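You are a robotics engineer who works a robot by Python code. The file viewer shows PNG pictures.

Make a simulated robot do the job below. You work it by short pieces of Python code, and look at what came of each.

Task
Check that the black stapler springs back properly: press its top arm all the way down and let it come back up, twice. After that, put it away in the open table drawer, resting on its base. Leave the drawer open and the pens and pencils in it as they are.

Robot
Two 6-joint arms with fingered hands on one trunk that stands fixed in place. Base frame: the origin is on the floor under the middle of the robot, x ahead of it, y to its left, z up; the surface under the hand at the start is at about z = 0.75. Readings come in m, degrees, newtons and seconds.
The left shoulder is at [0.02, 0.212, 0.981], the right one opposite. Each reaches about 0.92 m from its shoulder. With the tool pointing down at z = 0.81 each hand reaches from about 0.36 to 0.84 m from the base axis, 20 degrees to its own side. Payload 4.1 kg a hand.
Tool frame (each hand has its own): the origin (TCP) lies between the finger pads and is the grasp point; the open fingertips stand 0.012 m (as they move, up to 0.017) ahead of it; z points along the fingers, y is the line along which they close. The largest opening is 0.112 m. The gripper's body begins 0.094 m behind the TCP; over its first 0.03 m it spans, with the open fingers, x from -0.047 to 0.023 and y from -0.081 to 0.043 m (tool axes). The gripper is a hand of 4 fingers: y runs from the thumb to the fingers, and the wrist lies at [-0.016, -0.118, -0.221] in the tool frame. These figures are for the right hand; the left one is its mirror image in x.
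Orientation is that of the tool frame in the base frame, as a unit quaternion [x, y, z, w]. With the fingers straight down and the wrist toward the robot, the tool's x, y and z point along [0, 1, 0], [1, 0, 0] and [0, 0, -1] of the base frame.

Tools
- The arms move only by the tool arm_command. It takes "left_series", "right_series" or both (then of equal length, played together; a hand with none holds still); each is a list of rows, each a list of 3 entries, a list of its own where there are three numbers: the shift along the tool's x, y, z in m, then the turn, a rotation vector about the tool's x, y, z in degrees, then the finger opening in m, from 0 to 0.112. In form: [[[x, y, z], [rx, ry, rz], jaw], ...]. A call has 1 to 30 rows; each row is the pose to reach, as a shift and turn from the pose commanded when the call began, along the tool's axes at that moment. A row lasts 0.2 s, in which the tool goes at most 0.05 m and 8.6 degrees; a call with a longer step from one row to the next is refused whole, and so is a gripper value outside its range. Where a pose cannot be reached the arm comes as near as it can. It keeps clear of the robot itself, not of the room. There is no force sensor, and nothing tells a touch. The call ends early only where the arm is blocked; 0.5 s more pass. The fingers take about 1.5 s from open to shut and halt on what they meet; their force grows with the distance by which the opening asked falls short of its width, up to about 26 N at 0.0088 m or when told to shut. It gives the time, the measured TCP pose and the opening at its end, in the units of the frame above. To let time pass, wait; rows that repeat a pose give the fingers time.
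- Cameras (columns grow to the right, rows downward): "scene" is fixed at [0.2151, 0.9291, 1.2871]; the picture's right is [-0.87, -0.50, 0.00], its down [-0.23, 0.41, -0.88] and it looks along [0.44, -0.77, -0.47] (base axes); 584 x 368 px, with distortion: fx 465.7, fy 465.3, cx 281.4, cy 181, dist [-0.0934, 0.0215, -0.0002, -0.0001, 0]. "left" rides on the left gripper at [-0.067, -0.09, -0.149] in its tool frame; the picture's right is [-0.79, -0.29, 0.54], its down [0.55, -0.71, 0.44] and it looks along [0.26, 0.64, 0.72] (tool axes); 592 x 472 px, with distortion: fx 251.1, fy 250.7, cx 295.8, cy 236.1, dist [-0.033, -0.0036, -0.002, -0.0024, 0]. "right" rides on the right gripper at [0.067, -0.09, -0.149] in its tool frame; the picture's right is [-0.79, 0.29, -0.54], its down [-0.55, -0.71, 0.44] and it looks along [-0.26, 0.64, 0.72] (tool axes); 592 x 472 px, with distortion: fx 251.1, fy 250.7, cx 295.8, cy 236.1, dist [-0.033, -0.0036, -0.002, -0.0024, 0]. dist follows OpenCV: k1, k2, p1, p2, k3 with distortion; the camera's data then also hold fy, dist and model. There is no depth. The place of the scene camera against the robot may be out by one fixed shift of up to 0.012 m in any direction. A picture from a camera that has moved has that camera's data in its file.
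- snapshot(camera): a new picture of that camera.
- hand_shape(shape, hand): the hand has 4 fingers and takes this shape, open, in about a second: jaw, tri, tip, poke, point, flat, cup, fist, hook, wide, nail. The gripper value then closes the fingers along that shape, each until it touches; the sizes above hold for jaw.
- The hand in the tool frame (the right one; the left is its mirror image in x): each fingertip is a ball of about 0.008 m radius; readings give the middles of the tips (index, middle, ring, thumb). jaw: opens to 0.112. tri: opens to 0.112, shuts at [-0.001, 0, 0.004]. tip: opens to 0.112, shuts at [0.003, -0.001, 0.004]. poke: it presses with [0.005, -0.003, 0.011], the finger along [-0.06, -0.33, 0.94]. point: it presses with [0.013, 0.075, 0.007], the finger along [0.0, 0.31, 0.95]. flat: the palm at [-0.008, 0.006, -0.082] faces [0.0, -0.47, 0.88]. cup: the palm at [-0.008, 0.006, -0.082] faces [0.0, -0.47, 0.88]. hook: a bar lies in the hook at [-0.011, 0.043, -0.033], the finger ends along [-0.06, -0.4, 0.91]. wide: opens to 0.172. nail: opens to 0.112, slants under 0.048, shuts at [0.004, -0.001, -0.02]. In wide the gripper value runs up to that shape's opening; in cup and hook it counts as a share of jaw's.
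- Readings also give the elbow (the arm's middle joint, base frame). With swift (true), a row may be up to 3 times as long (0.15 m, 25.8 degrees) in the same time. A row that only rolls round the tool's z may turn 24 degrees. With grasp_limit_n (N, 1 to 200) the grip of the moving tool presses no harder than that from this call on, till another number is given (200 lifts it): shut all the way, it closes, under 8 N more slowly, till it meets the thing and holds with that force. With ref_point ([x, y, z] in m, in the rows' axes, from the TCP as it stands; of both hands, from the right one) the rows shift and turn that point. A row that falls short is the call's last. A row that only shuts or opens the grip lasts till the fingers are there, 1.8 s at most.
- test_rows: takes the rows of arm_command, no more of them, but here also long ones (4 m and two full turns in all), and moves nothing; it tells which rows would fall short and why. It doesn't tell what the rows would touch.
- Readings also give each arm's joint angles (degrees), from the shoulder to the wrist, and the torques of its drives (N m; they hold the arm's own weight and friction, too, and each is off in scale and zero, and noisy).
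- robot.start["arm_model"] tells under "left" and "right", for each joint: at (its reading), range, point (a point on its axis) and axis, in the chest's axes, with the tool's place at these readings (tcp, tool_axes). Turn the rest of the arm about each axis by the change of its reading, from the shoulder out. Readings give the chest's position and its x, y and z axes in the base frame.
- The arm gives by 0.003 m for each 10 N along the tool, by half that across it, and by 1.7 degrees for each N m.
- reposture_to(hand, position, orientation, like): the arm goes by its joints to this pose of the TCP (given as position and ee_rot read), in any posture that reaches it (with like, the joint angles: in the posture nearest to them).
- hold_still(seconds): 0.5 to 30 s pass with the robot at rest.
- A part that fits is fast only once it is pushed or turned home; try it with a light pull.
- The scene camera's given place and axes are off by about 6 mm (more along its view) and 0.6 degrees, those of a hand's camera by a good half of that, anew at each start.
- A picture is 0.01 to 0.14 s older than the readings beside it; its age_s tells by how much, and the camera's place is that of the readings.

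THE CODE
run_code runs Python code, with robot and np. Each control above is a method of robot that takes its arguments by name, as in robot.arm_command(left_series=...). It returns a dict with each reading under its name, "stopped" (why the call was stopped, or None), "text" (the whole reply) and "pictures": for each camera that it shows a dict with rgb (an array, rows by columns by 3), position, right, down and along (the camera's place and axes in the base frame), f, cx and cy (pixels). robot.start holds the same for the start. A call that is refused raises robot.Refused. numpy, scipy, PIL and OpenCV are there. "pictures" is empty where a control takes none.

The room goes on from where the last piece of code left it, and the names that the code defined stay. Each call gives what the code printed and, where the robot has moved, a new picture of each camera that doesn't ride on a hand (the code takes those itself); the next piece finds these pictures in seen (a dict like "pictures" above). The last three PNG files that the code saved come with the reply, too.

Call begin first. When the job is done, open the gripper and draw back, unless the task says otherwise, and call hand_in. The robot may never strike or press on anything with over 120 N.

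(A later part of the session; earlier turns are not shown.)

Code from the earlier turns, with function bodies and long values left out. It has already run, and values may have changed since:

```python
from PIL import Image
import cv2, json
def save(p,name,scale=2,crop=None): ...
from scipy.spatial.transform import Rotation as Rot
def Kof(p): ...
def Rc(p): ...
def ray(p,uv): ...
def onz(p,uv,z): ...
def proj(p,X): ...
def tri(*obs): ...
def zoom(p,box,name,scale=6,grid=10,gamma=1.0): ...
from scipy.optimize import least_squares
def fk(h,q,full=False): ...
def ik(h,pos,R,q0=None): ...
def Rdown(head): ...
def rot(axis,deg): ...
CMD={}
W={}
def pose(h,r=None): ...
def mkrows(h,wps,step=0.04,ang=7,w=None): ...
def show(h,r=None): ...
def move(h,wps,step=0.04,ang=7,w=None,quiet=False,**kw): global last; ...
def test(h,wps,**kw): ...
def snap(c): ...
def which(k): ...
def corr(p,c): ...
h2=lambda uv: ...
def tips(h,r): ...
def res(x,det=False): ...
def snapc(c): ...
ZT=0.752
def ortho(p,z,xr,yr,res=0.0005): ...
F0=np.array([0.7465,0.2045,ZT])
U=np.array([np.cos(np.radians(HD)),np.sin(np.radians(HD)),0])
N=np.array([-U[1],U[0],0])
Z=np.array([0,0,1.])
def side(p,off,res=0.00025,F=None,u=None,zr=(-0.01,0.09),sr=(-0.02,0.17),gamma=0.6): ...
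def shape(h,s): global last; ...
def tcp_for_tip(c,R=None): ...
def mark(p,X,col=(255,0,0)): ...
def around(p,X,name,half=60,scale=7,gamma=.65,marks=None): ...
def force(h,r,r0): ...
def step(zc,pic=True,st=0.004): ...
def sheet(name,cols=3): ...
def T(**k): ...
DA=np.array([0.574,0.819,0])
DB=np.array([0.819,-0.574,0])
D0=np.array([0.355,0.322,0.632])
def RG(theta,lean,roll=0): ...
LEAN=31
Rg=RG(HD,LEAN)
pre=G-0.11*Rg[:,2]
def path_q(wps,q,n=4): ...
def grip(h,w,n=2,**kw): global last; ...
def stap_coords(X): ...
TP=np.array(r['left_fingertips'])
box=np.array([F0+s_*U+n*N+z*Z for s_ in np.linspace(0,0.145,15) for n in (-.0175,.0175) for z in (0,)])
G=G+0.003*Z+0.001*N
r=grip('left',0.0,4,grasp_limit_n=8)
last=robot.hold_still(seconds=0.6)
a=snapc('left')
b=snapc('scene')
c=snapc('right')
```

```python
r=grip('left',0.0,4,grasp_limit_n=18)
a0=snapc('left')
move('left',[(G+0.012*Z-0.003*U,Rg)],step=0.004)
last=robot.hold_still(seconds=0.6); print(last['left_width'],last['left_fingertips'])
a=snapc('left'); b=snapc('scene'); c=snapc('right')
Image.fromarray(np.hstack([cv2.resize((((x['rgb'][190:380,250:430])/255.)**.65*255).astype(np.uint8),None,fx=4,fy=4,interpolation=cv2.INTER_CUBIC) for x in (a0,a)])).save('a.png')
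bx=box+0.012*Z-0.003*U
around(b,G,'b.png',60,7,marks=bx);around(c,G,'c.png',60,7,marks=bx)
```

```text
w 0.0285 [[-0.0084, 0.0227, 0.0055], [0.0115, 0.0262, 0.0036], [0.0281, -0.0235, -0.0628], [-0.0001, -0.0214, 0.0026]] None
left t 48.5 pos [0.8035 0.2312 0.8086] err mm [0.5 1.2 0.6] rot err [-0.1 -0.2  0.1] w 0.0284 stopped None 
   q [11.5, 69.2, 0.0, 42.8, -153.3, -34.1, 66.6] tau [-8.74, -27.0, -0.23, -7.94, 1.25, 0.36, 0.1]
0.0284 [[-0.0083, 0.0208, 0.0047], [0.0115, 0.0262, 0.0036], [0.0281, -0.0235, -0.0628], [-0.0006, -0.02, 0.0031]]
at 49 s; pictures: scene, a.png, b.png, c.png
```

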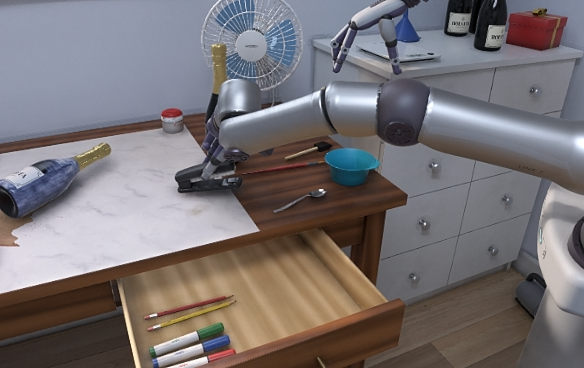

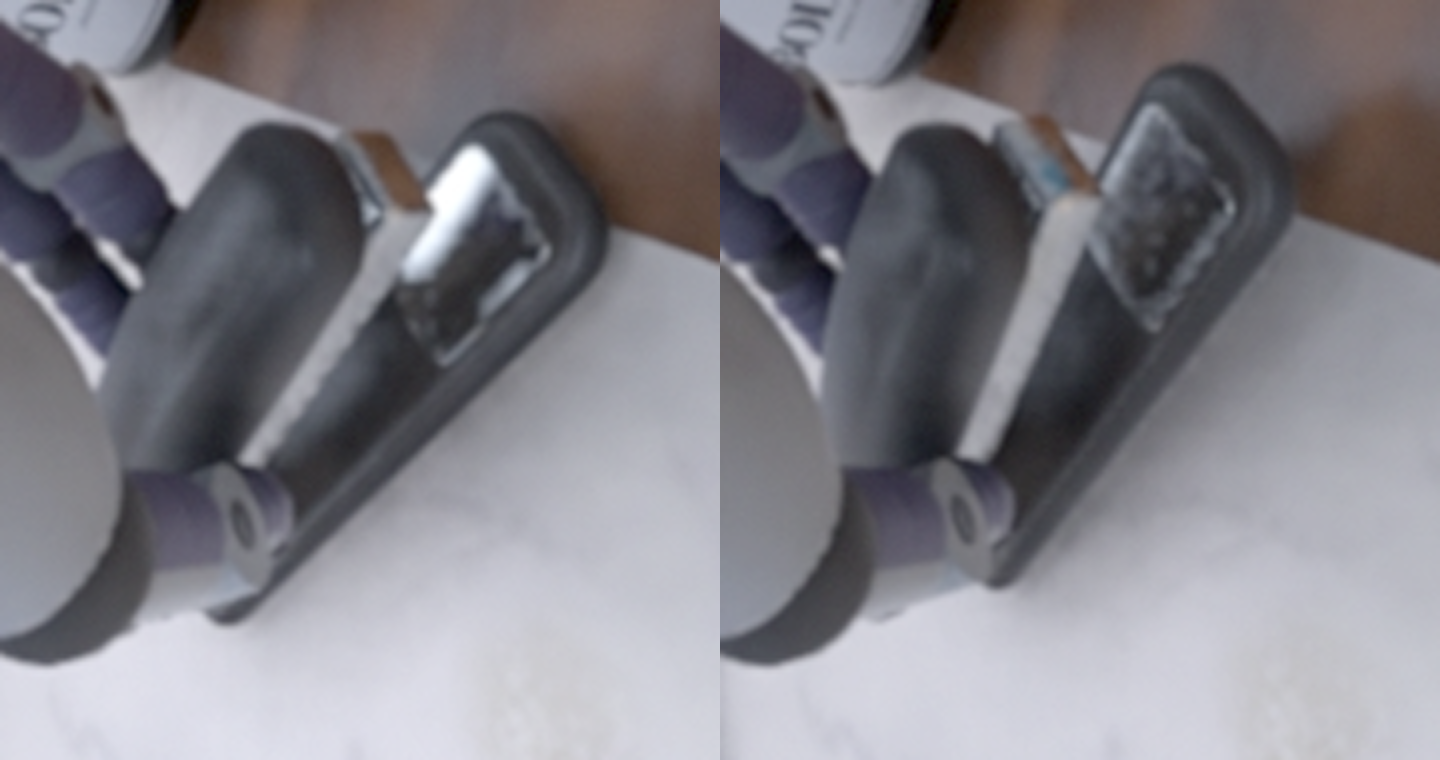

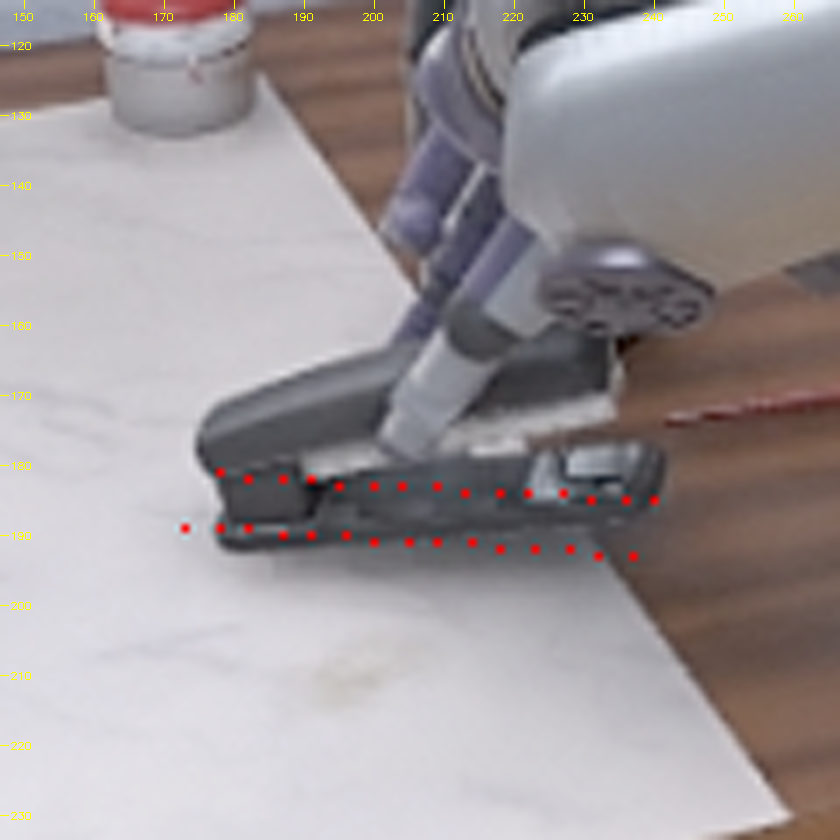

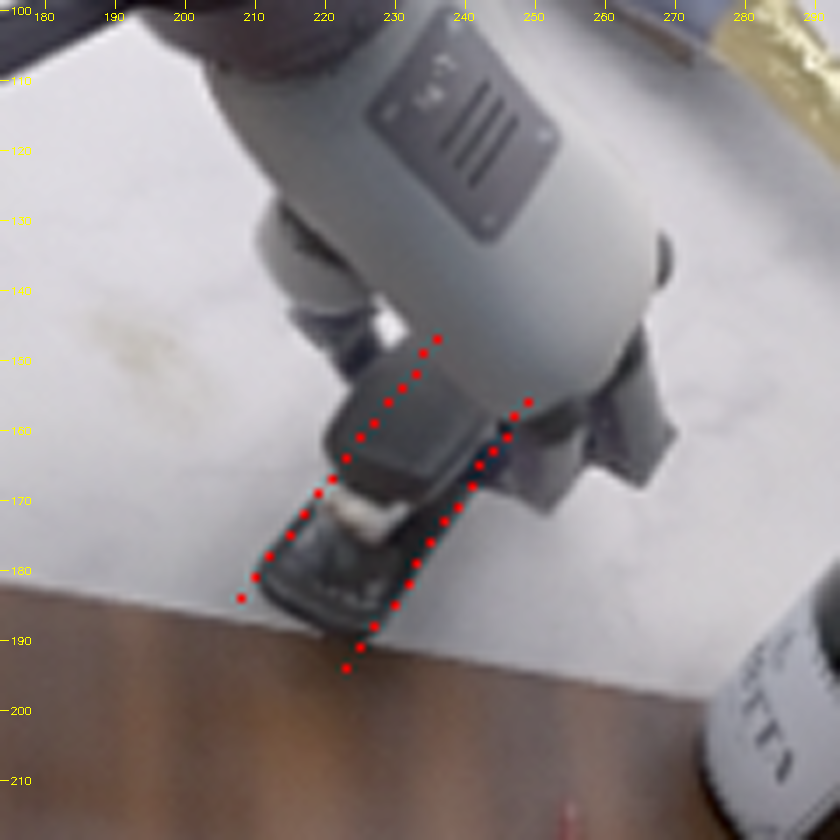

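```python
move('left',[(G+0.002*Z-0.003*U,Rg)],step=0.004)
b=snapc('scene'); around(b,G,'b.png',60,7,marks=box-0.003*U)
E0=np.array([0.62,0.303,0])
for gx,gy in [(0.72,0.28),(0.72,0.30),(0.73,0.29),(0.70,0.30),(0.74,0.27)]:
  for th in [45,55,65,75]:
    u=np.array([np.cos(np.radians(th)),np.sin(np.radians(th)),0]); g=np.array([gx,gy,ZT+0.045])
    fr=g-0.075*u; re=g+0.07*u
    print((gx,gy),th,'edge',round((fr-E0)@DB,3),round((re-E0)@DB,3),'spoon',round(np.linalg.norm(fr[:2]-[0.637,0.23]),3),ik('left',g,RG(th,-4),[5,60,0,50,10,45,-50]), ik('left',g-0.01*u,RG(th,LEAN),last['left_joint angles'])[0])
```

```text
left t 50.0 pos [0.8029 0.2294 0.8003] err mm [-0.1 -0.6  2.3] rot err [-0.1 -0.3  0. ] w 0.0288 stopped None 
   q [11.6, 69.6, 0.0, 43.7, -152.1, -32.8, 65.0] tau [-7.06, -25.85, -0.34, -6.7, 1.01, 0.82, 0.03]
(0.72, 0.28) 45 edge 0.082 0.107 spoon 0.03 (array([  7.9,  76.4,   0. ,  10. ,  13. ,  71.8, -57.5]), 2.9) [  11.8   51.     0.    84.8 -164.     1.2   89.1]
(0.72, 0.28) 55 edge 0.095 0.095 spoon 0.042 (array([  7.1,  65.6,   0. ,  35.9,  11. ,  52.2, -50.5]), 0.0) [   9.9   50.8    0.    90.4 -152.1   12.1   85.8]
(0.72, 0.28) 65 edge 0.108 0.083 spoon 0.054 (array([  5.9,  60.5,   0. ,  49.4,   6.1,  39. , -39. ]), 0.0) [   5.9   51.9    0.    92.5 -133.9   22.1   78.4]
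(0.72, 0.28) 75 edge 0.121 0.071 spoon 0.067 (array([  4.5,  57.2,   0. ,  60.1,  -3.9,  27.9, -21.6]), 0.0) [   2.    53.9    0.    91.3 -120.6   30.5   75.7]
(0.72, 0.3) 45 edge 0.071 0.096 spoon 0.034 (array([  9.5,  75.9,   0. ,   9.9,  13.5,  72. , -59. ]), 6.4) [  13.4   50.9    0.    83.3 -164.    -0.9   88. ]
(0.72, 0.3) 55 edge 0.084 0.084 spoon 0.041 (array([  8.8,  67.1,   0. ,  31. ,  11.4,  55.9, -51.7]), 0.0) [  12.1   50.5    0.    88.9 -156.     9.8   88. ]
(0.72, 0.3) 65 edge 0.097 0.071 spoon 0.051 (array([  7.7,  61.2,   0. ,  46.2,   7.2,  41.7, -41.1]), 0.0) [   8.    51.4    0.    91.9 -135.8   20.4   78.5]
(0.72, 0.3) 75 edge 0.109 0.06 spoon 0.064 (array([  6.3,  57.6,   0. ,  57.3,  -1.6,  30.2, -25.1]), 0.0) [   4.1   53.3    0.    91.  -122.    29.    75.4]
(0.73, 0.29) 45 edge 0.085 0.11 spoon 0.041 (array([  8.5,  76.3,   0. ,  10. ,  13.1,  70.3, -58.1]), 10.6) [  12.6   52.2    0.    81.2 -164.    -1.3   88.6]
(0.73, 0.29) 55 edge 0.098 0.098 spoon 0.05 (array([  7.9,  71.2,   0. ,  22.6,  10.4,  60. , -49.6]), 0.0) [  10.6   51.8    0.    87.5 -149.9   10.3   83. ]
(0.73, 0.29) 65 edge 0.111 0.085 spoon 0.062 (array([  6.7,  63.5,   0. ,  42. ,   6.2,  43.5, -39.4]), 0.0) [   6.5   52.9    0.    89.7 -131.6   20.5   75.3]
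(0.73, 0.29) 75 edge 0.123 0.074 spoon 0.075 (array([  5.3,  59.5,   0. ,  54. ,  -2.6,  31.6, -23.4]), 0.0) [   2.8   54.9    0.    88.3 -118.5   29.1   72.6]
(0.7, 0.3) 45 edge 0.054 0.079 spoon 0.02 (array([ 10. ,  67.4,   0. ,  28.7,  14.8,  63.5, -62. ]), 0.0) [  13.4   48.4    0.    88.8 -164.     2.    87.9]
(0.7, 0.3) 55 edge 0.067 0.067 spoon 0.022 (array([  9.1,  60.8,   0. ,  44.9,  12.8,  48.5, -54.1]), 0.0) [  12.8   48.2    0.    93.2 -162.7   11.6   94.3]
(0.7, 0.3) 65 edge 0.08 0.055 spoon 0.031 (array([  8. ,  56.7,   0. ,  56. ,   8.3,  36.4, -42.6]), 0.0) [   8.7   49.1    0.    96.7 -141.5   22.    84. ]
(0.7, 0.3) 75 edge 0.093 0.043 spoon 0.044 (array([  6.5,  53.8,   0. ,  65.8,  -1.6,  25.5, -25.2]), 0.0) [   4.8   50.8    0.    96.4 -127.1   30.3   80.6]
(0.74, 0.27) 45 edge 0.104 0.129 spoon 0.052 (array([  6.7,  77. ,   0. ,  10.1,  12.4,  68.5, -56.5]), 13.4) [  11.    53.7    0.    79.7 -164.    -0.9   89.7]
(0.74, 0.27) 55 edge 0.117 0.117 spoon 0.064 (array([  6.1,  77. ,   0. ,  10.9,   9. ,  65.3, -46.5]), 0.7) [   8.    53.5    0.    86.4 -142.4   11.6   77.4]
(0.74, 0.27) 65 edge 0.13 0.105 spoon 0.077 (array([  4.9,  65.7,   0. ,  38.7,   4.7,  44.4, -36.7]), 0.0) [   4.1   54.7    0.    87.5 -126.6   21.5   71.9]
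(0.74, 0.27) 75 edge 0.143 0.093 spoon 0.09 (array([  3.5,  61.4,   0. ,  51.5,  -4.5,  32.3, -20.4]), 0.0) [   0.4   56.9    0.    85.4 -114.2   30.    69.8]
at 50 s; pictures: scene, b.png
```

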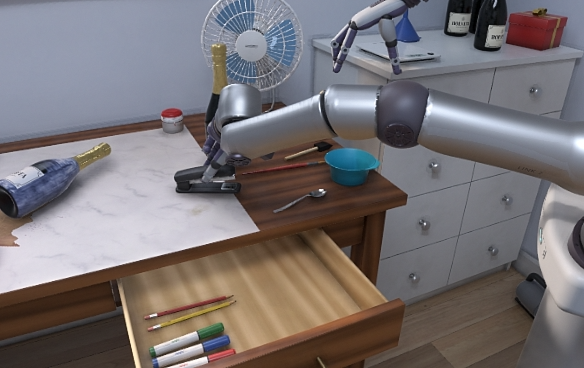

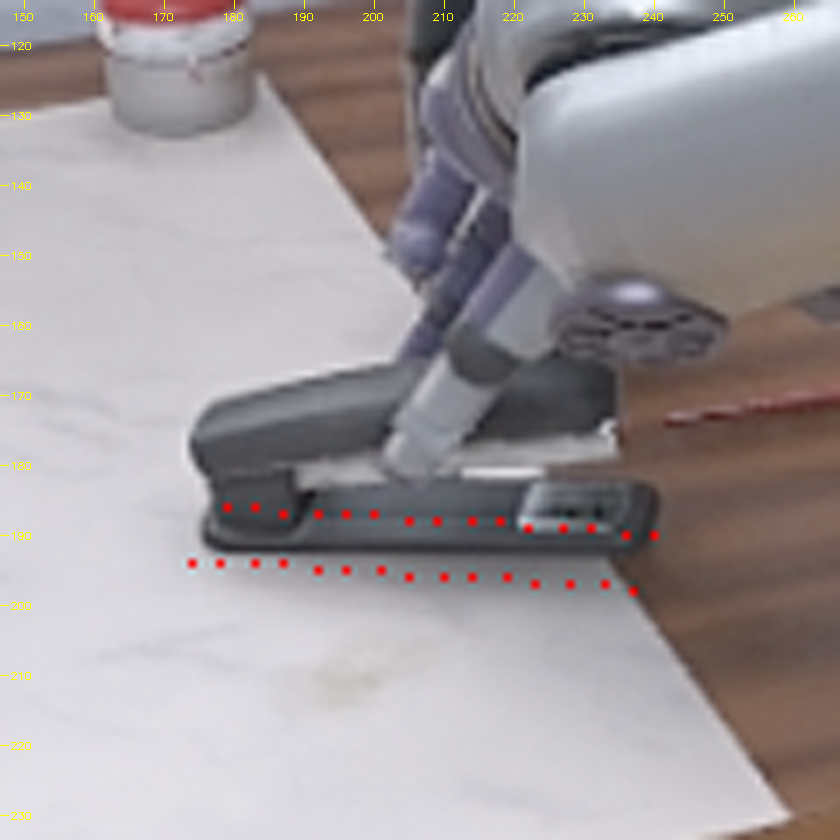

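```python
def jac(h,q):
    p,R,pts,ax=fk(h,q,True); idx=[0,1,3,4,5,6]
    return np.array([np.r_[np.cross(ax[i],p-pts[i]),0.2*ax[i]] for i in idx]).T
def follow(wps,q,n=10,pr=1):
    k=0
    for (p0,R0),(p1,R1) in zip(wps[:-1],wps[1:]):
        for t in np.linspace(0,1,n+1)[1:]:
            p=p0+(p1-p0)*t; R=R0@Rot.from_rotvec(Rot.from_matrix(R0.T@R1).as_rotvec()*t).as_matrix()
            q,e=ik('left',p,R,q); J=jac('left',q); k+=1
            if k%pr==0: print(p.round(3),q,e,'smin %.4f'%np.linalg.svd(J)[1][-1],'det %+.0f'%(np.linalg.det(J)*1e6))
    return q
zg=G[2]+0.001
p0=CMD['left'][0]; q0=last['left_joint angles']
tgt=np.array([0.722,0.287,zg])
print('direct'); follow([(p0,Rg),(tgt,RG(62,LEAN))],q0,14)
print('shift first'); follow([(p0,Rg),(np.array([0.735,0.28,zg]),RG(25,LEAN)),(tgt,RG(62,LEAN))],q0,10)
test('left',[(tgt,RG(62,LEAN))],step=0.005,ang=1.5)
```

```text
direct
[0.797 0.234 0.798] [  11.5   67.1    0.    50.  -150.9  -27.9   65. ] 0.0 smin 0.0243 det +110
[0.791 0.238 0.798] [  11.4   64.7    0.    56.  -148.9  -22.8   64.5] 0.0 smin 0.0215 det +99
[0.786 0.242 0.798] [  11.1   62.7    0.    61.1 -146.6  -18.1   63.8] 0.0 smin 0.0169 det +81
[0.78  0.246 0.798] [  10.8   61.     0.    65.8 -143.5  -13.7   62.4] 0.0 smin 0.0116 det +58
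[0.774 0.25  0.798] [  10.3   59.3    0.    70.6 -137.3   -9.    58.3] 0.0 smin 0.0054 det +28
[0.768 0.254 0.798] [   9.3   58.     0.    74.9 -127.9   -4.6   51.3] 1.1 smin 0.0000 det +0
[0.763 0.259 0.798] [  10.3   57.5    0.    73.8 -146.3   -4.3   70.8] 2.0 smin 0.0001 det +0
[0.757 0.263 0.797] [  10.8   56.7    0.    74.  -158.4   -3.1   84.5] 0.9 smin 0.0000 det +0
[0.751 0.267 0.797] [  10.5   55.5    0.    78.3 -151.7    1.5   79.9] 0.0 smin 0.0078 det -38
[0.745 0.271 0.797] [  10.    54.6    0.    81.5 -147.1    5.3   77.6] 0.0 smin 0.0136 det -68
[0.739 0.275 0.797] [   9.6   53.8    0.    84.  -144.2    8.6   77. ] 0.0 smin 0.0182 det -93
[0.734 0.279 0.797] [   9.2   53.1    0.    86.3 -141.9   11.7   77.1] 0.0 smin 0.0224 det -116
[0.728 0.283 0.797] [   8.8   52.5    0.    88.3 -139.8   14.6   77.4] 0.0 smin 0.0261 det -137
[0.722 0.287 0.797] [   8.4   51.9    0.    90.1 -137.9   17.4   77.9] 0.0 smin 0.0296 det -157
shift first
[0.796 0.235 0.798] [  12.1   67.7    0.    48.2 -150.2  -30.9   62.5] 0.0 smin 0.0250 det +116
[0.789 0.24  0.798] [  12.4   65.6    0.    53.1 -147.4  -28.6   59.1] 0.0 smin 0.0250 det +119
[0.783 0.245 0.798] [  12.8   63.8    0.    57.5 -144.4  -26.5   55.7] 0.0 smin 0.0240 det +119
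[0.776 0.25  0.798] [  13.1   62.1    0.    61.5 -141.2  -24.8   52.1] 0.0 smin 0.0227 det +117
[0.769 0.255 0.798] [  13.5   60.5    0.    65.2 -137.9  -23.2   48.3] 0.0 smin 0.0213 det +113
[0.762 0.26  0.797] [  13.8   59.     0.    68.7 -134.3  -21.8   44.3] 0.0 smin 0.0199 det +109
[0.755 0.265 0.797] [  14.    57.6    0.    72.  -130.5  -20.5   40.2] 0.0 smin 0.0186 det +105
[0.749 0.27  0.797] [  14.3   56.3    0.    75.1 -126.5  -19.5   35.9] 0.0 smin 0.0176 det +102
[0.742 0.275 0.797] [  14.5   55.     0.    78.  -122.3  -18.6   31.5] 0.0 smin 0.0168 det +100
[0.735 0.28  0.797] [  14.7   53.8    0.    80.7 -118.2  -17.8   27.1] 0.0 smin 0.0163 det +99
[0.734 0.281 0.797] [  12.8   52.8    0.    84.4 -105.8  -13.1   18.4] 0.0 smin 0.0121 det +77
[0.732 0.281 0.797] [ 10.1  52.    0.   87.1 -86.9  -8.8   4.1] 0.0 smin 0.0104 det +67
[0.731 0.282 0.797] [  6.7  51.7   0.   87.3 -62.1  -4.9 -15.5] 0.0 smin 0.0103 det +62
[0.73  0.283 0.797] [  2.8  52.5   0.   80.7 -19.1   2.2 -53.1] 0.0 smin 0.0007 det +3
[0.728 0.284 0.797] [  3.1  52.5   0.   80.3 -18.8   2.6 -50.9] 8.7 smin 0.0000 det +0
[0.727 0.284 0.797] [  3.4  52.6   0.   80.2 -23.7   3.2 -43.5] 17.3 smin 0.0000 det -0
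[0.726 0.285 0.797] [  12.5   52.1    0.    83.2 -164.     3.9   92.8] 0.4 smin 0.0102 det -46
[0.725 0.286 0.797] [  11.1   51.8    0.    86.9 -151.4    9.3   83.9] 0.0 smin 0.0196 det -95
[0.723 0.286 0.797] [   9.8   51.8    0.    88.9 -143.8   13.6   79.9] 0.0 smin 0.0254 det -129
[0.722 0.287 0.797] [   8.4   51.9    0.    90.1 -137.9   17.4   77.9] 0.0 smin 0.0296 det -157
left hand would fall short: row 13, 14 (row 13: the arm can't take that pose from this posture; short by 0.004 m and 1.0 degrees; another posture of the arm reaches the last pose)
left fingertips at the last pose, as now bent (base frame): [[0.738, 0.273, 0.789], [0.75, 0.284, 0.8], [0.697, 0.291, 0.865], [0.705, 0.297, 0.794]]
at 50 s; pictures: scene
```

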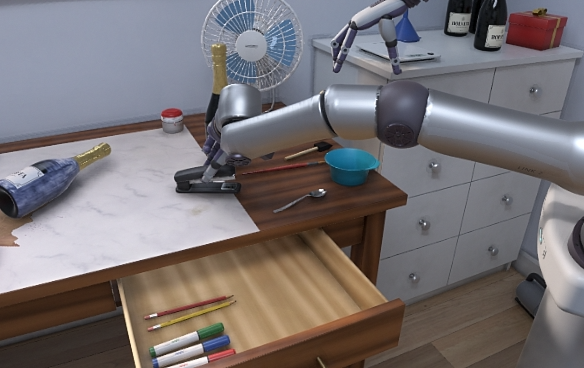

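```python
def worst(wps,q,n=24):
    es=[];qs=[]
    for (p0_,R0),(p1,R1) in zip(wps[:-1],wps[1:]):
        for t in np.linspace(0,1,n+1)[1:]:
            p=p0_+(p1-p0_)*t; R=R0@Rot.from_rotvec(Rot.from_matrix(R0.T@R1).as_rotvec()*t).as_matrix()
            q,e=ik('left',p,R,q); es.append(e); qs.append(q)
    qs=np.array(qs); return max(es),np.abs(np.diff(qs,axis=0)).max().round(1),qs[:,4].min(),qs[:,4].max(),q
for mid,th in [((0.795,0.228),50),((0.79,0.22),50),((0.785,0.215),50),((0.79,0.24),55),((0.78,0.235),50),((0.77,0.225),50),((0.795,0.235),60)]:
    m=np.array([*mid,zg])
    print(mid,th,worst([(p0,Rg),(m,RG(th,LEAN)),(tgt,RG(62,LEAN))],q0))
    rows,_=mkrows('left',[(m,RG(th,LEAN)),(tgt,RG(62,LEAN))],step=0.01,ang=2.2)
    print('   ',len(rows),robot.test_rows(left_series=rows)['text'].split('\n')[0])
```

```text
(0.795, 0.228) 50 (16.9, np.float64(65.4), np.float64(-164.0), np.float64(-98.6), array([   8.4,   51.9,    0. ,   90.1, -137.9,   17.4,   77.9]))
    23 left hand would fall short: row 11, 12, 13, 14, 15, 16 (row 11: joint 4 at its end (1 is at the shoulder); short by 0.003 m and 3.0 degrees; another posture of the arm reaches the last pose)
(0.79, 0.22) 50 (15.2, np.float64(62.2), np.float64(-164.0), np.float64(-101.8), array([   8.4,   51.9,    0. ,   90.1, -137.9,   17.4,   77.9]))
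    23 left hand would fall short: row 11, 12, 13, 14, 15 (row 11: joint 4 at its end (1 is at the shoulder); short by 0.003 m and 3.0 degrees; another posture of the arm reaches the last pose)
(0.785, 0.215) 50 (13.2, np.float64(57.0), np.float64(-164.0), np.float64(-107.0), array([   8.4,   51.9,    0. ,   90.1, -137.9,   17.4,   77.9]))
    23 left hand would fall short: row 11, 12, 13, 14, 15 (row 11: joint 4 at its end (1 is at the shoulder); short by 0.003 m and 3.0 degrees; another posture of the arm reaches the last pose)
(0.79, 0.24) 55 (16.7, np.float64(63.6), np.float64(-164.0), np.float64(-100.4), array([   8.4,   51.9,    0. ,   90.1, -137.9,   17.4,   77.9]))
    24 left hand would fall short: row 11, 12, 13, 14, 15, 16 (row 11: joint 4 at its end (1 is at the shoulder); short by 0.003 m and 3.0 degrees; another posture of the arm reaches the last pose)
(0.78, 0.235) 50 (10.2, np.float64(51.6), np.float64(-164.0), np.float64(-112.4), array([   8.4,   51.9,    0. ,   90.1, -137.9,   17.4,   77.9]))
    21 left hand would fall short: row 12, 13 (row 12: joint 4 at its end (1 is at the shoulder); short by 0.002 m and 3.0 degrees; another posture of the arm reaches the last pose)
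(0.77, 0.225) 50 (8.1, np.float64(41.2), np.float64(-164.0), np.float64(-122.8), array([   8.4,   51.9,    0. ,   90.1, -137.9,   17.4,   77.9]))
    21 left hand would fall short: row 12 (row 12: joint 4 at its end (1 is at the shoulder); short by 0.003 m and 3.0 degrees; another posture of the arm reaches the last pose)
(0.795, 0.235) 60 (18.0, np.float64(70.6), np.float64(-164.0), np.float64(-93.4), array([   8.4,   51.9,    0. ,   90.1, -137.9,   17.4,   77.9]))
    26 left hand would fall short: row 10, 11, 12, 13, 14, 15, 16, 17, 18 (row 10: joint 4 at its end (1 is at the shoulder); short by 0.002 m and 3.0 degrees; another posture of the arm reaches the last pose)
at 50 s; pictures: scene
```

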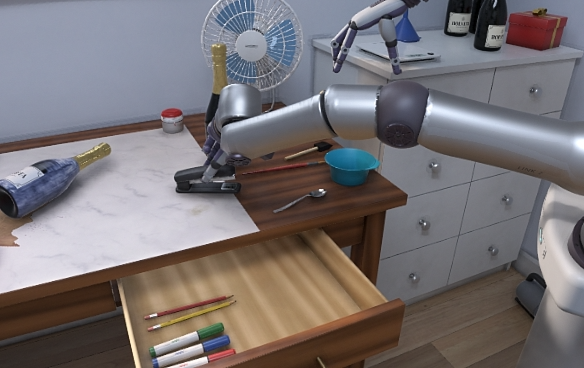

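```python
qS,_=ik('left',p0,Rg,q0); qE,_=ik('left',tgt,RG(62,LEAN),[8.4,51.9,0,90.1,-137.9,17.4,77.9])
upT=Rg.T@Z
wps=[];qq=qS.copy()
for t in np.linspace(0,1,17)[1:]:
    ql=qS+(qE-qS)*t; zt=p0[2]+(zg-p0[2])*t
    def f(x):
        q=np.array([x[0],x[1],0,x[2],x[3],ql[5],x[4]]); p,R=fk('left',q)
        return np.r_[(p[2]-zt)*1e4,(R@upT)[:2]*3000,(x[3]-ql[4])*2,(x[0]-ql[0])*1]
    s_=least_squares(f,qq[[0,1,3,4,6]]); x=s_.x; qq=np.array([x[0],x[1],0,x[2],x[3],ql[5],x[4]])
    p,R=fk('left',qq); th=np.degrees(np.arctan2(R[1,1],R[0,1]))+90
    wps.append((p,RG(th,LEAN))); print(qq.round(1),p.round(4),round(th,1))
rows,_=mkrows('left',wps,step=0.02,ang=5)
print(len(rows),robot.test_rows(left_series=rows)['text'])
```

```text
[  11.5   68.5    0.    46.6 -152.   -30.5   65.5] [0.8003 0.2307 0.7979] 24.8
[  11.3   67.     0.    50.4 -151.   -27.3   65.4] [0.7973 0.2317 0.7979] 26.4
[  11.1   65.6    0.    53.9 -150.1  -24.1   65.5] [0.7941 0.2331 0.7978] 28.2
[  10.9   64.3    0.    57.3 -149.2  -20.9   65.7] [0.7908 0.2351 0.7978] 30.2
[  10.7   63.1    0.    60.5 -148.2  -17.7   66.1] [0.7873 0.2375 0.7977] 32.3
[  10.5   61.9    0.    63.5 -147.3  -14.5   66.6] [0.7835 0.2404 0.7976] 34.5
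[  10.3   60.8    0.    66.5 -146.3  -11.3   67.3] [0.7795 0.2437 0.7976] 36.9
[  10.    59.7    0.    69.3 -145.4   -8.2   68. ] [0.7752 0.2473 0.7975] 39.3
[   9.8   58.7    0.    72.  -144.5   -5.    68.9] [0.7705 0.2514 0.7974] 41.9
[   9.6   57.7    0.    74.6 -143.5   -1.8   69.8] [0.7653 0.2558 0.7974] 44.6
[   9.4   56.7    0.    77.2 -142.6    1.4   70.9] [0.7597 0.2604 0.7973] 47.3
[   9.2   55.8    0.    79.8 -141.6    4.6   72.1] [0.7536 0.2653 0.7972] 50.1
[   9.    54.8    0.    82.3 -140.7    7.8   73.4] [0.7468 0.2704 0.7972] 53.0
[   8.8   53.9    0.    84.9 -139.8   11.    74.8] [0.7394 0.2756 0.7971] 55.9
[   8.6   52.9    0.    87.5 -138.8   14.2   76.3] [0.7311 0.2809 0.7971] 58.9
[   8.4   51.9    0.    90.1 -137.9   17.4   77.9] [0.7221 0.2864 0.797 ] 61.9
16 every row is in reach
left fingertips at the last pose, as now bent (base frame): [[0.738, 0.272, 0.789], [0.75, 0.284, 0.8], [0.697, 0.29, 0.865], [0.705, 0.296, 0.794]]
at 50 s; pictures: scene
```

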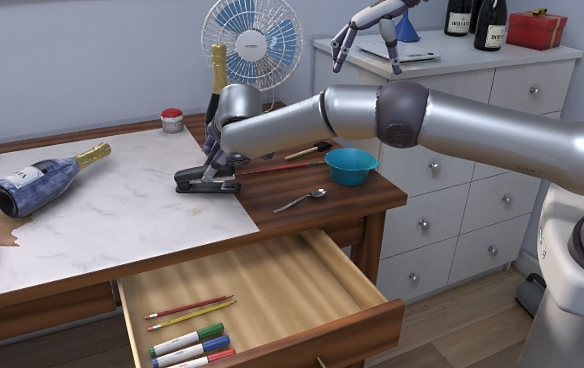

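```python
move('left',wps[:5],step=0.02,ang=5)
print(last['left_fingertips'])
a=snapc('left'); b=snapc('scene'); g=pose('left')[0]
around(a,g,'a.png',130,3.5);around(b,g,'b.png',60,7)
test('left',wps[5:],step=0.02,ang=5)
```

```text
left t 51.7 pos [0.7881 0.2362 0.7973] err mm [ 0.8 -1.3 -0.4] rot err [ 0.2 -0.2 -0.1] w 0.0292 stopped None 
   q [10.6, 63.0, 0.0, 60.5, -148.5, -17.5, 66.2] tau [-7.32, -25.93, -0.25, -6.89, 0.75, 0.5, 0.16]
[[-0.0083, 0.0208, 0.0047], [0.0111, 0.0263, 0.0037], [0.0281, -0.0235, -0.0628], [0.0003, -0.0204, 0.0033]]
every row is in reach
left fingertips at the last pose, as now bent (base frame): [[0.738, 0.272, 0.789], [0.75, 0.284, 0.8], [0.697, 0.29, 0.865], [0.705, 0.297, 0.794]]
at 52 s; pictures: scene, a.png, b.png
```

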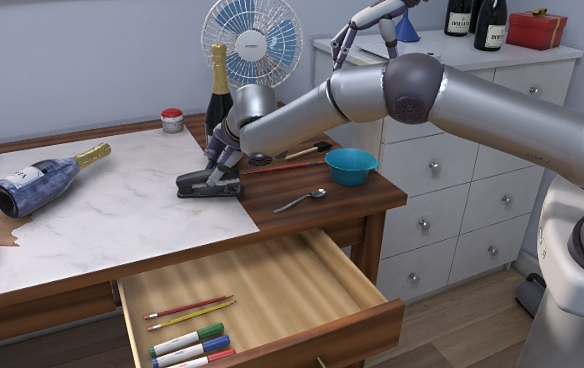

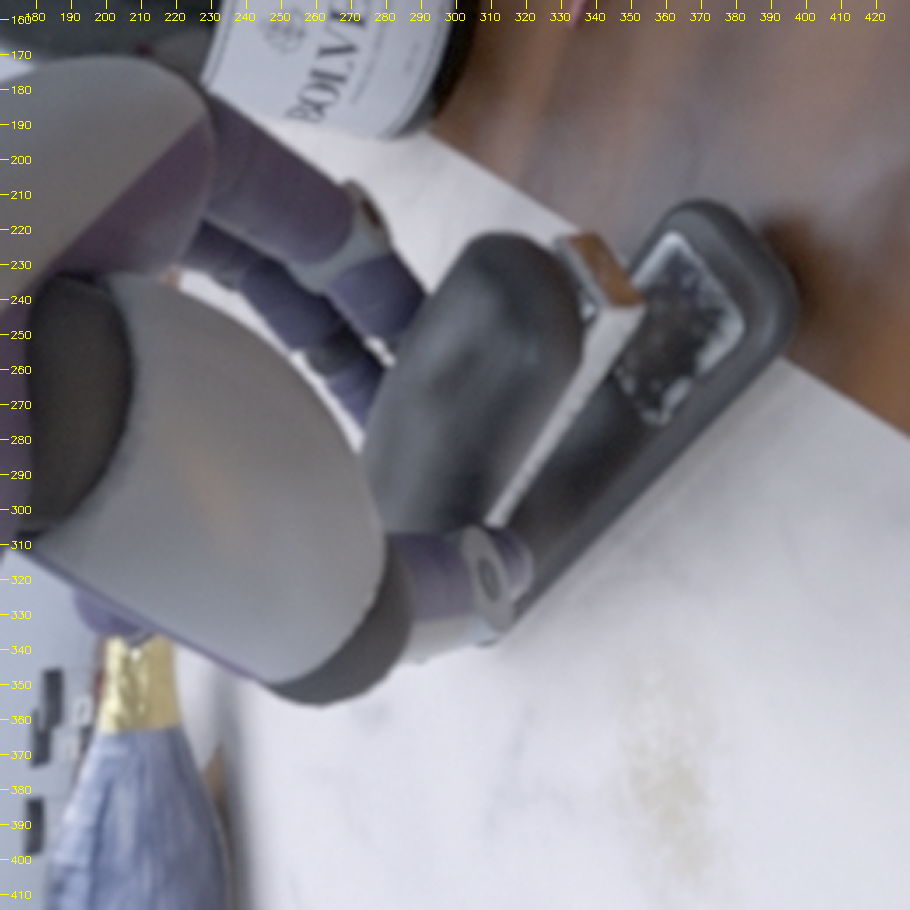

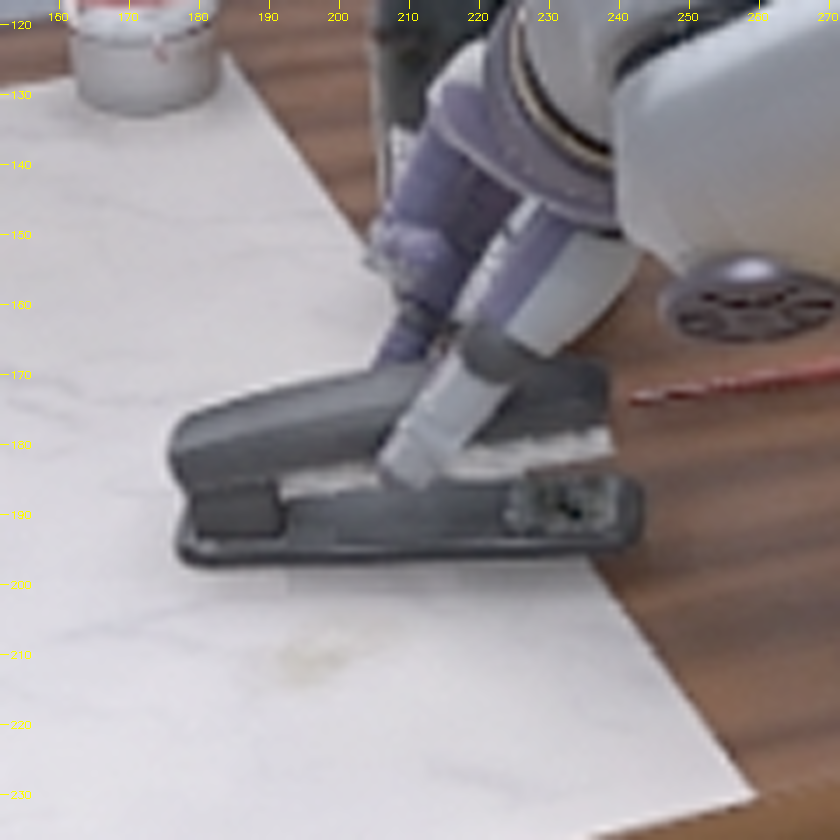

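```python
move('left',wps[5:],step=0.02,ang=5)
print(last['left_fingertips'])
a=snapc('left'); b=snapc('scene'); g=pose('left')[0]
around(a,g,'a.png',130,3.5);around(b,g,'b.png',60,7)
```

```text
left t 54.4 pos [0.7223 0.2866 0.796 ] err mm [ 0.2  0.2 -1. ] rot err [-0.1  0.1  0.1] w 0.0295 stopped None 
   q [8.4, 52.1, 0.0, 89.9, -137.4, 17.4, 77.6] tau [-6.66, -22.46, -0.21, -6.03, -0.05, 0.61, 0.17]
[[-0.008, 0.0193, 0.0043], [0.0111, 0.0263, 0.0037], [0.0281, -0.0235, -0.0628], [-0.0001, -0.0211, 0.0027]]
at 54 s; pictures: scene, a.png, b.png
```

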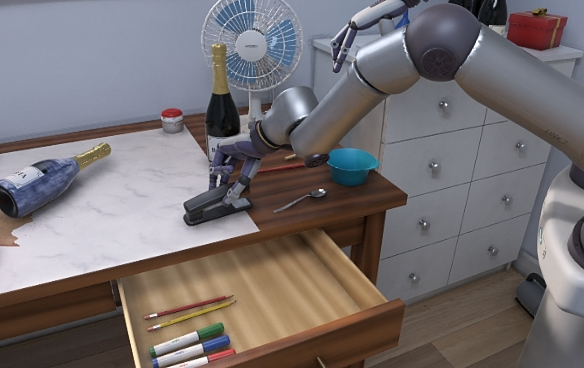

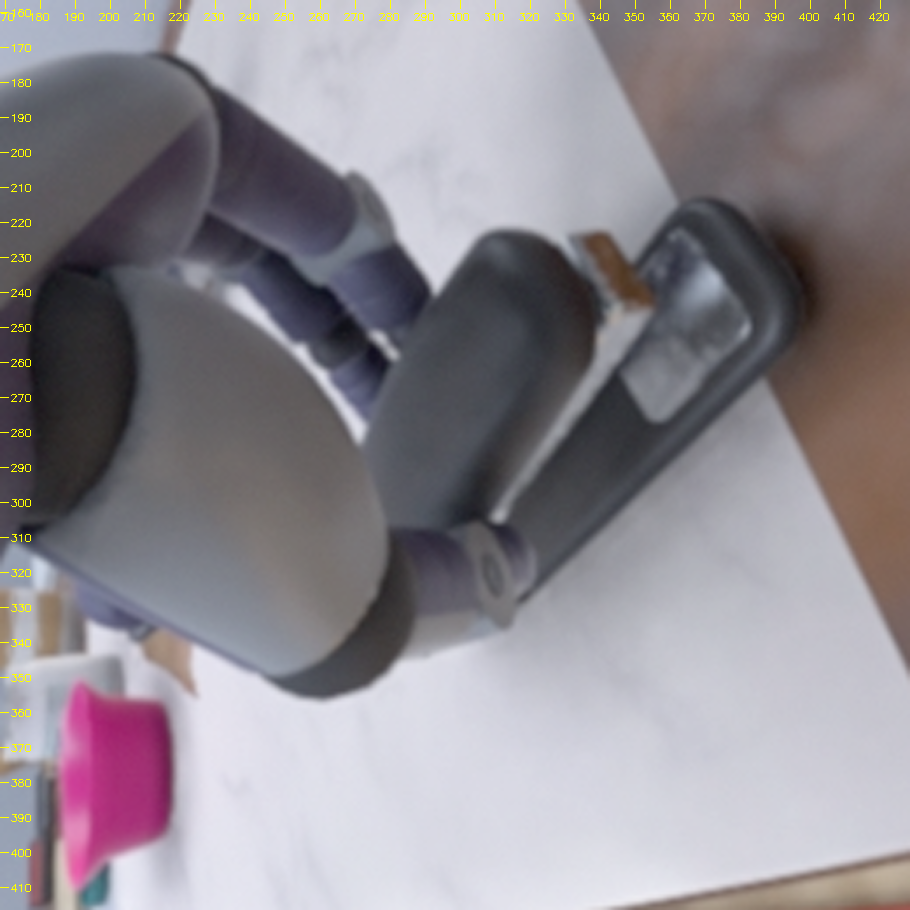

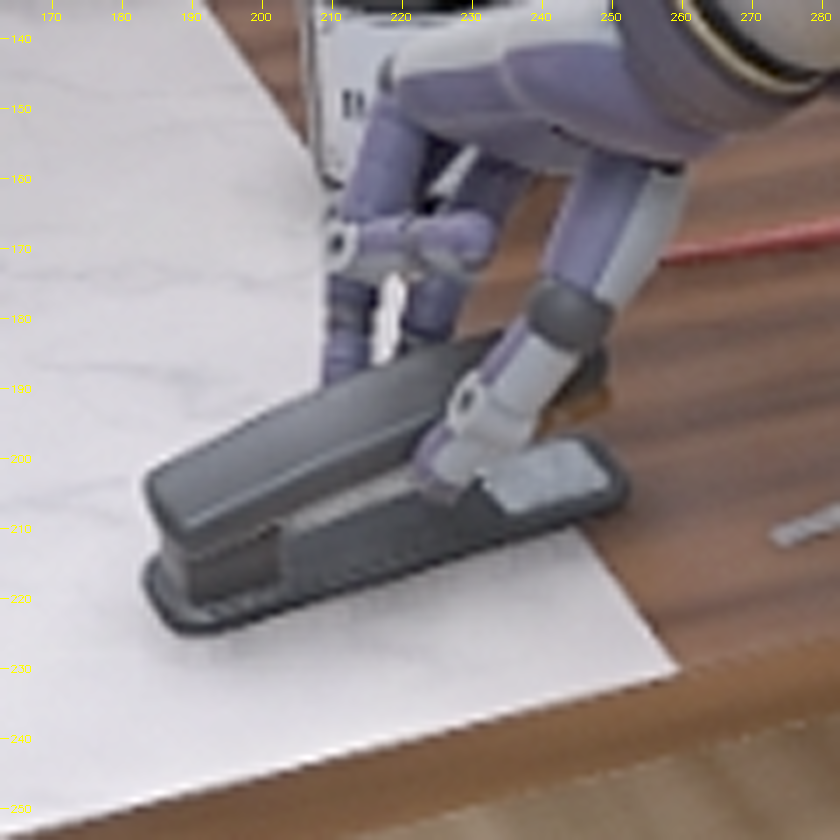

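```python
pc,Rc_=CMD['left']
move('left',[(pc-0.002*Z,Rc_)])
r=robot.arm_command(left_series=[[[0,0,0],[0,0,0],w] for w in (0.028,0.034,0.04,0.05,0.06,0.07,0.07)]); last=r; W['left']=0.07
print(r['left_width'])
move('left',[(pc+0.06*Z-0.02*Rc_[:,2],Rc_)],step=0.015)
a=snapc('left'); b=snapc('scene'); c=snapc('right')
ims=[ortho(k,ZT+0.004,(0.63,0.85),(0.19,0.39)) for k in [a,b,c]]
Image.fromarray(np.hstack(ims)).save('c.png')
around(b,pc,'b.png',60,7)
```

```text
left t 55.1 pos [0.7222 0.2866 0.7955] err mm [0.1 0.2 0.5] rot err [-0.1  0.1  0.1] w 0.029 stopped None 
   q [8.4, 52.1, 0.0, 89.9, -137.7, 17.4, 77.7] tau [-5.96, -21.61, -0.16, -6.03, 0.11, 0.82, 0.17]
0.0685
left t 59.4 pos [0.717  0.2763 0.874 ] err mm [-0.2 -1.  -0.1] rot err [-0.1  0.1  0.1] w 0.0685 stopped None 
   q [2.6, 44.3, 0.0, 93.1, -114.2, 17.6, 57.9] tau [-7.26, -21.48, -0.18, -6.58, -0.29, 0.26, 0.03]
at 59 s; pictures: scene, c.png, b.png
```

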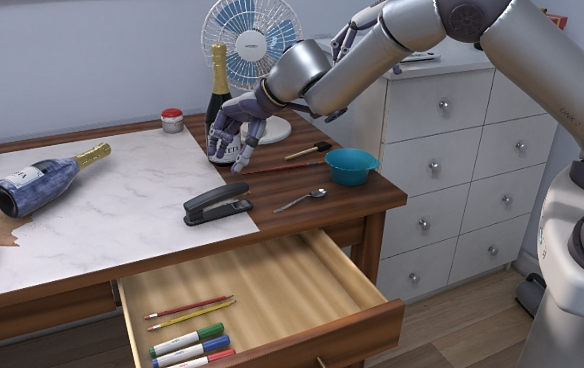

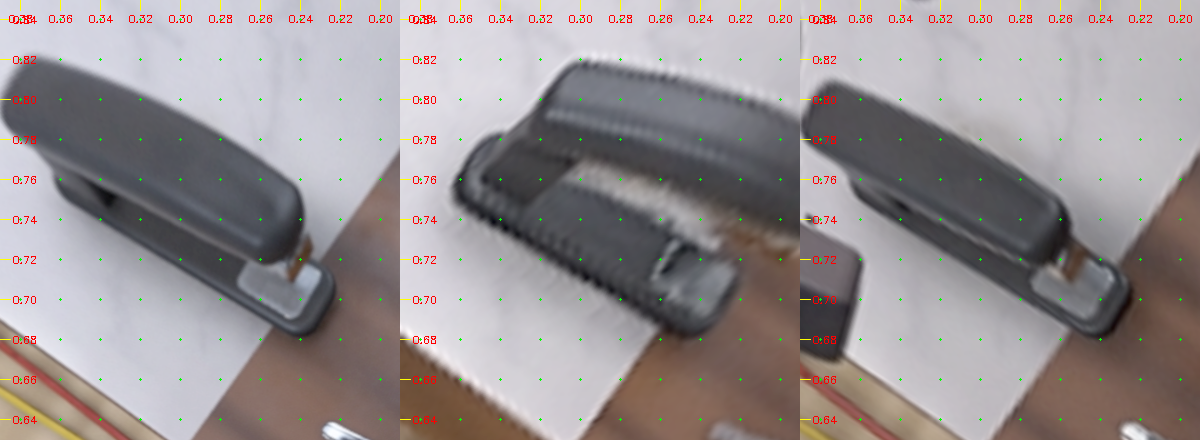

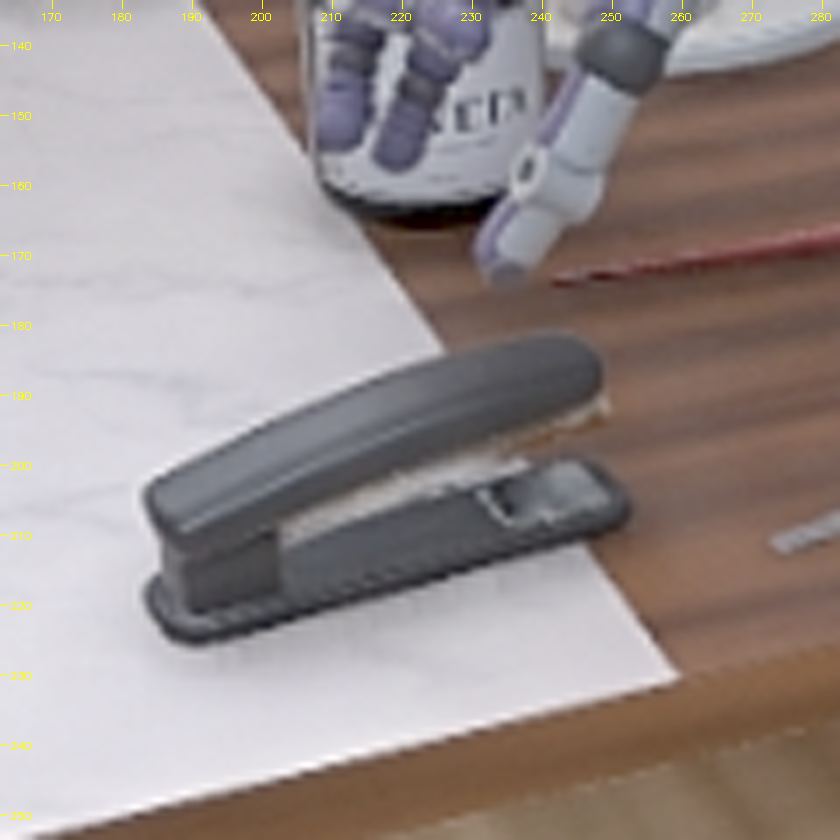

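```python
HD=60.4; F0=np.array([0.694,0.227,ZT]); U=np.array([np.cos(np.radians(HD)),np.sin(np.radians(HD)),0]); N=np.array([-U[1],U[0],0])
box=np.array([F0+s_*U+n*N+z*Z for s_ in np.linspace(0,0.145,15) for n in (-.0175,.0175) for z in (0,)])
G=F0+0.080*U+0.046*Z
for lean in [0,-3,-5,-8]: print(lean,ik('left',G,RG(HD,lean),[5,60,0,50,10,45,-50]),ik('left',G+0.06*Z,RG(HD,lean),[5,60,0,50,10,45,-50]))
L2=-4; Rg2=RG(HD,L2)
pc,Rc_=CMD['left']
pre=G+0.07*Z-0.01*np.array([1,0.3,0])
q=follow([(pc,Rc_),(pre,Rg2),(G,Rg2)],last['left_joint angles'],6)
PL=D0+0.115*DA+0.115*DB+0.046*Z
print(PL)
q=follow([(G,Rg2),(G+0.04*Z,Rg2),(np.array([PL[0],PL[1],G[2]+0.04]),RG(55,L2)),(PL,RG(55,L2))],q,4)
```

```text
0 (array([  6.6,  64.1,   0. ,  40.3,   5.4,  44.4, -44.8]), 0.0) (array([  4.7,  61.1,   0. ,  35.8,   3.6,  51.7, -41.5]), 0.0)
-3 (array([  7.5,  66.9,   0. ,  33. ,   7.8,  50.7, -44.9]), 0.0) (array([  5.6,  64.8,   0. ,  26.7,   6. ,  58.8, -41.4]), 0.0)
-5 (array([  8. ,  69.4,   0. ,  26.6,   9.1,  55.6, -44.5]), 0.0) (array([  6.2,  70.1,   0. ,  14. ,   7.2,  67.2, -40.5]), 0.0)
-8 (array([  8.8,  76.2,   0. ,  10.5,  10.6,  66.3, -42.8]), 1.4) (array([  7. ,  71.3,   0. ,  10.8,   9.3,  69.7, -40. ]), 4.9)
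[0.718 0.28  0.873] [  2.   44.7   0.   89.9 -92.4  13.7  39.7] 0.0 smin 0.0160 det -101
[0.719 0.283 0.872] [ -0.4  46.3   0.   81.5 -50.5  15.9   2.6] 0.0 smin 0.0148 det -84
[0.72  0.285 0.871] [ -0.3  48.9   0.   69.3 -21.1  24.8 -23.7] 0.0 smin 0.0314 det -144
[0.721 0.288 0.87 ] [  1.4  51.8   0.   58.5  -7.2  34.5 -34.8] 0.0 smin 0.0451 det -192
[0.722 0.291 0.869] [  3.4  55.5   0.   47.3   1.1  44.7 -39.8] 0.0 smin 0.0428 det -207
[0.724 0.294 0.868] [  5.4  60.9   0.   33.3   6.8  56.6 -41.3] 0.0 smin 0.0291 det -167
[0.725 0.294 0.856] [  5.8  61.9   0.   33.3   7.1  55.7 -42. ] 0.0 smin 0.0293 det -166
[0.727 0.295 0.845] [  6.2  62.9   0.   33.1   7.4  54.9 -42.6] 0.0 smin 0.0292 det -164
[0.729 0.295 0.833] [  6.6  64.    0.   32.6   7.7  54.2 -43.1] 0.0 smin 0.0287 det -161
[0.73  0.296 0.821] [  7.   65.3   0.   32.    8.   53.7 -43.7] 0.0 smin 0.0281 det -157
[0.732 0.296 0.81 ] [  7.4  66.6   0.   31.2   8.2  53.3 -44.3] 0.0 smin 0.0272 det -151
[0.734 0.297 0.798] [  7.8  68.    0.   30.    8.5  53.  -44.8] 0.0 smin 0.0259 det -143
[0.515195 0.350175 0.678   ]
[0.734 0.297 0.808] [  7.4  67.5   0.   29.4   8.2  54.1 -44.2] 0.0 smin 0.0250 det -140
[0.734 0.297 0.818] [  7.1  67.    0.   28.6   7.9  55.3 -43.6] 0.0 smin 0.0238 det -135
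[0.734 0.297 0.828] [  6.8  66.7   0.   27.6   7.6  56.7 -43. ] 0.0 smin 0.0224 det -129
[0.734 0.297 0.838] [  6.5  66.5   0.   26.3   7.3  58.2 -42.4] 0.0 smin 0.0206 det -120
[0.679 0.31  0.838] [  8.6  51.9   0.   56.4  11.2  43.8 -49.7] 0.0 smin 0.0558 det -256
[0.624 0.323 0.838] [ 11.   43.3   0.   72.6  15.5  37.6 -57.3] 0.0 smin 0.0689 det -263
[0.57  0.337 0.838] [ 14.   36.3   0.   84.7  20.2  34.3 -65.7] 0.0 smin 0.0627 det -248
[0.515 0.35  0.838] [ 17.6  30.2   0.   94.5  25.   32.8 -74.7] 0.0 smin 0.0592 det -228
[0.515 0.35  0.798] [ 19.5  34.3   0.   94.8  29.4  29.6 -81.2] 0.0 smin 0.0544 det -218
[0.515 0.35  0.758] [ 21.4  38.8   0.   94.2  34.2  27.1 -88.1] 0.0 smin 0.0501 det -210
[0.515 0.35  0.718] [ 23.4  43.7   0.   92.7  39.2  25.2 -95.2] 0.0 smin 0.0463 det -206
[0.515 0.35  0.678] [  25.3   48.7    0.    90.4   43.9   24.  -102. ] 0.0 smin 0.0434 det -204
at 59 s; pictures: none, as the robot has not moved
```

```python
test('left',[(pre,Rg2),(G,Rg2)],step=0.02,ang=2.5)
move('left',[(pre,Rg2)],step=0.02,ang=2.5)
r=shape('left','jaw'); W['left']=0.112
grip('left',0.066,3)
print(stap_coords(G+np.array(last['left_fingertips'])@Rg2.T))
a=snapc('left'); b=snapc('scene')
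around(a,G,'a.png',130,3.5,marks=box);around(b,G,'b.png',60,7,marks=box)
```

```text
every row is in reach
left fingertips at the last pose, as now bent (base frame): [[0.765, 0.267, 0.794], [0.775, 0.285, 0.793], [0.73, 0.333, 0.841], [0.696, 0.318, 0.795]]
left t 62.8 pos [0.7235 0.293  0.8684] err mm [-0.  -0.6  0.4] rot err [-0.1 -0.2  0.1] w 0.0685 stopped None 
   q [5.4, 60.9, 0.0, 33.2, 6.7, 56.6, -41.2] tau [-7.73, -24.33, -0.32, -6.93, -0.17, -0.59, -0.01]
jaw 0.1109 [[-0.0117, 0.0612, 0.0039], [0.0112, 0.0629, 0.004], [0.0331, 0.0524, 0.0015], [-0.0003, -0.0655, 0.0014]]
w 0.0657 [[-0.0101, 0.0401, 0.0044], [0.011, 0.041, 0.0045], [0.0316, 0.0413, 0.0015], [-0.0001, -0.0405, 0.0032]] None
[[ 69.6 -40.1  42.3]
 [ 90.7 -41.   40.7]
 [111.4 -41.3  42.3]
 [ 79.7  40.5  42.8]]
at 65 s; pictures: scene, a.png, b.png
```

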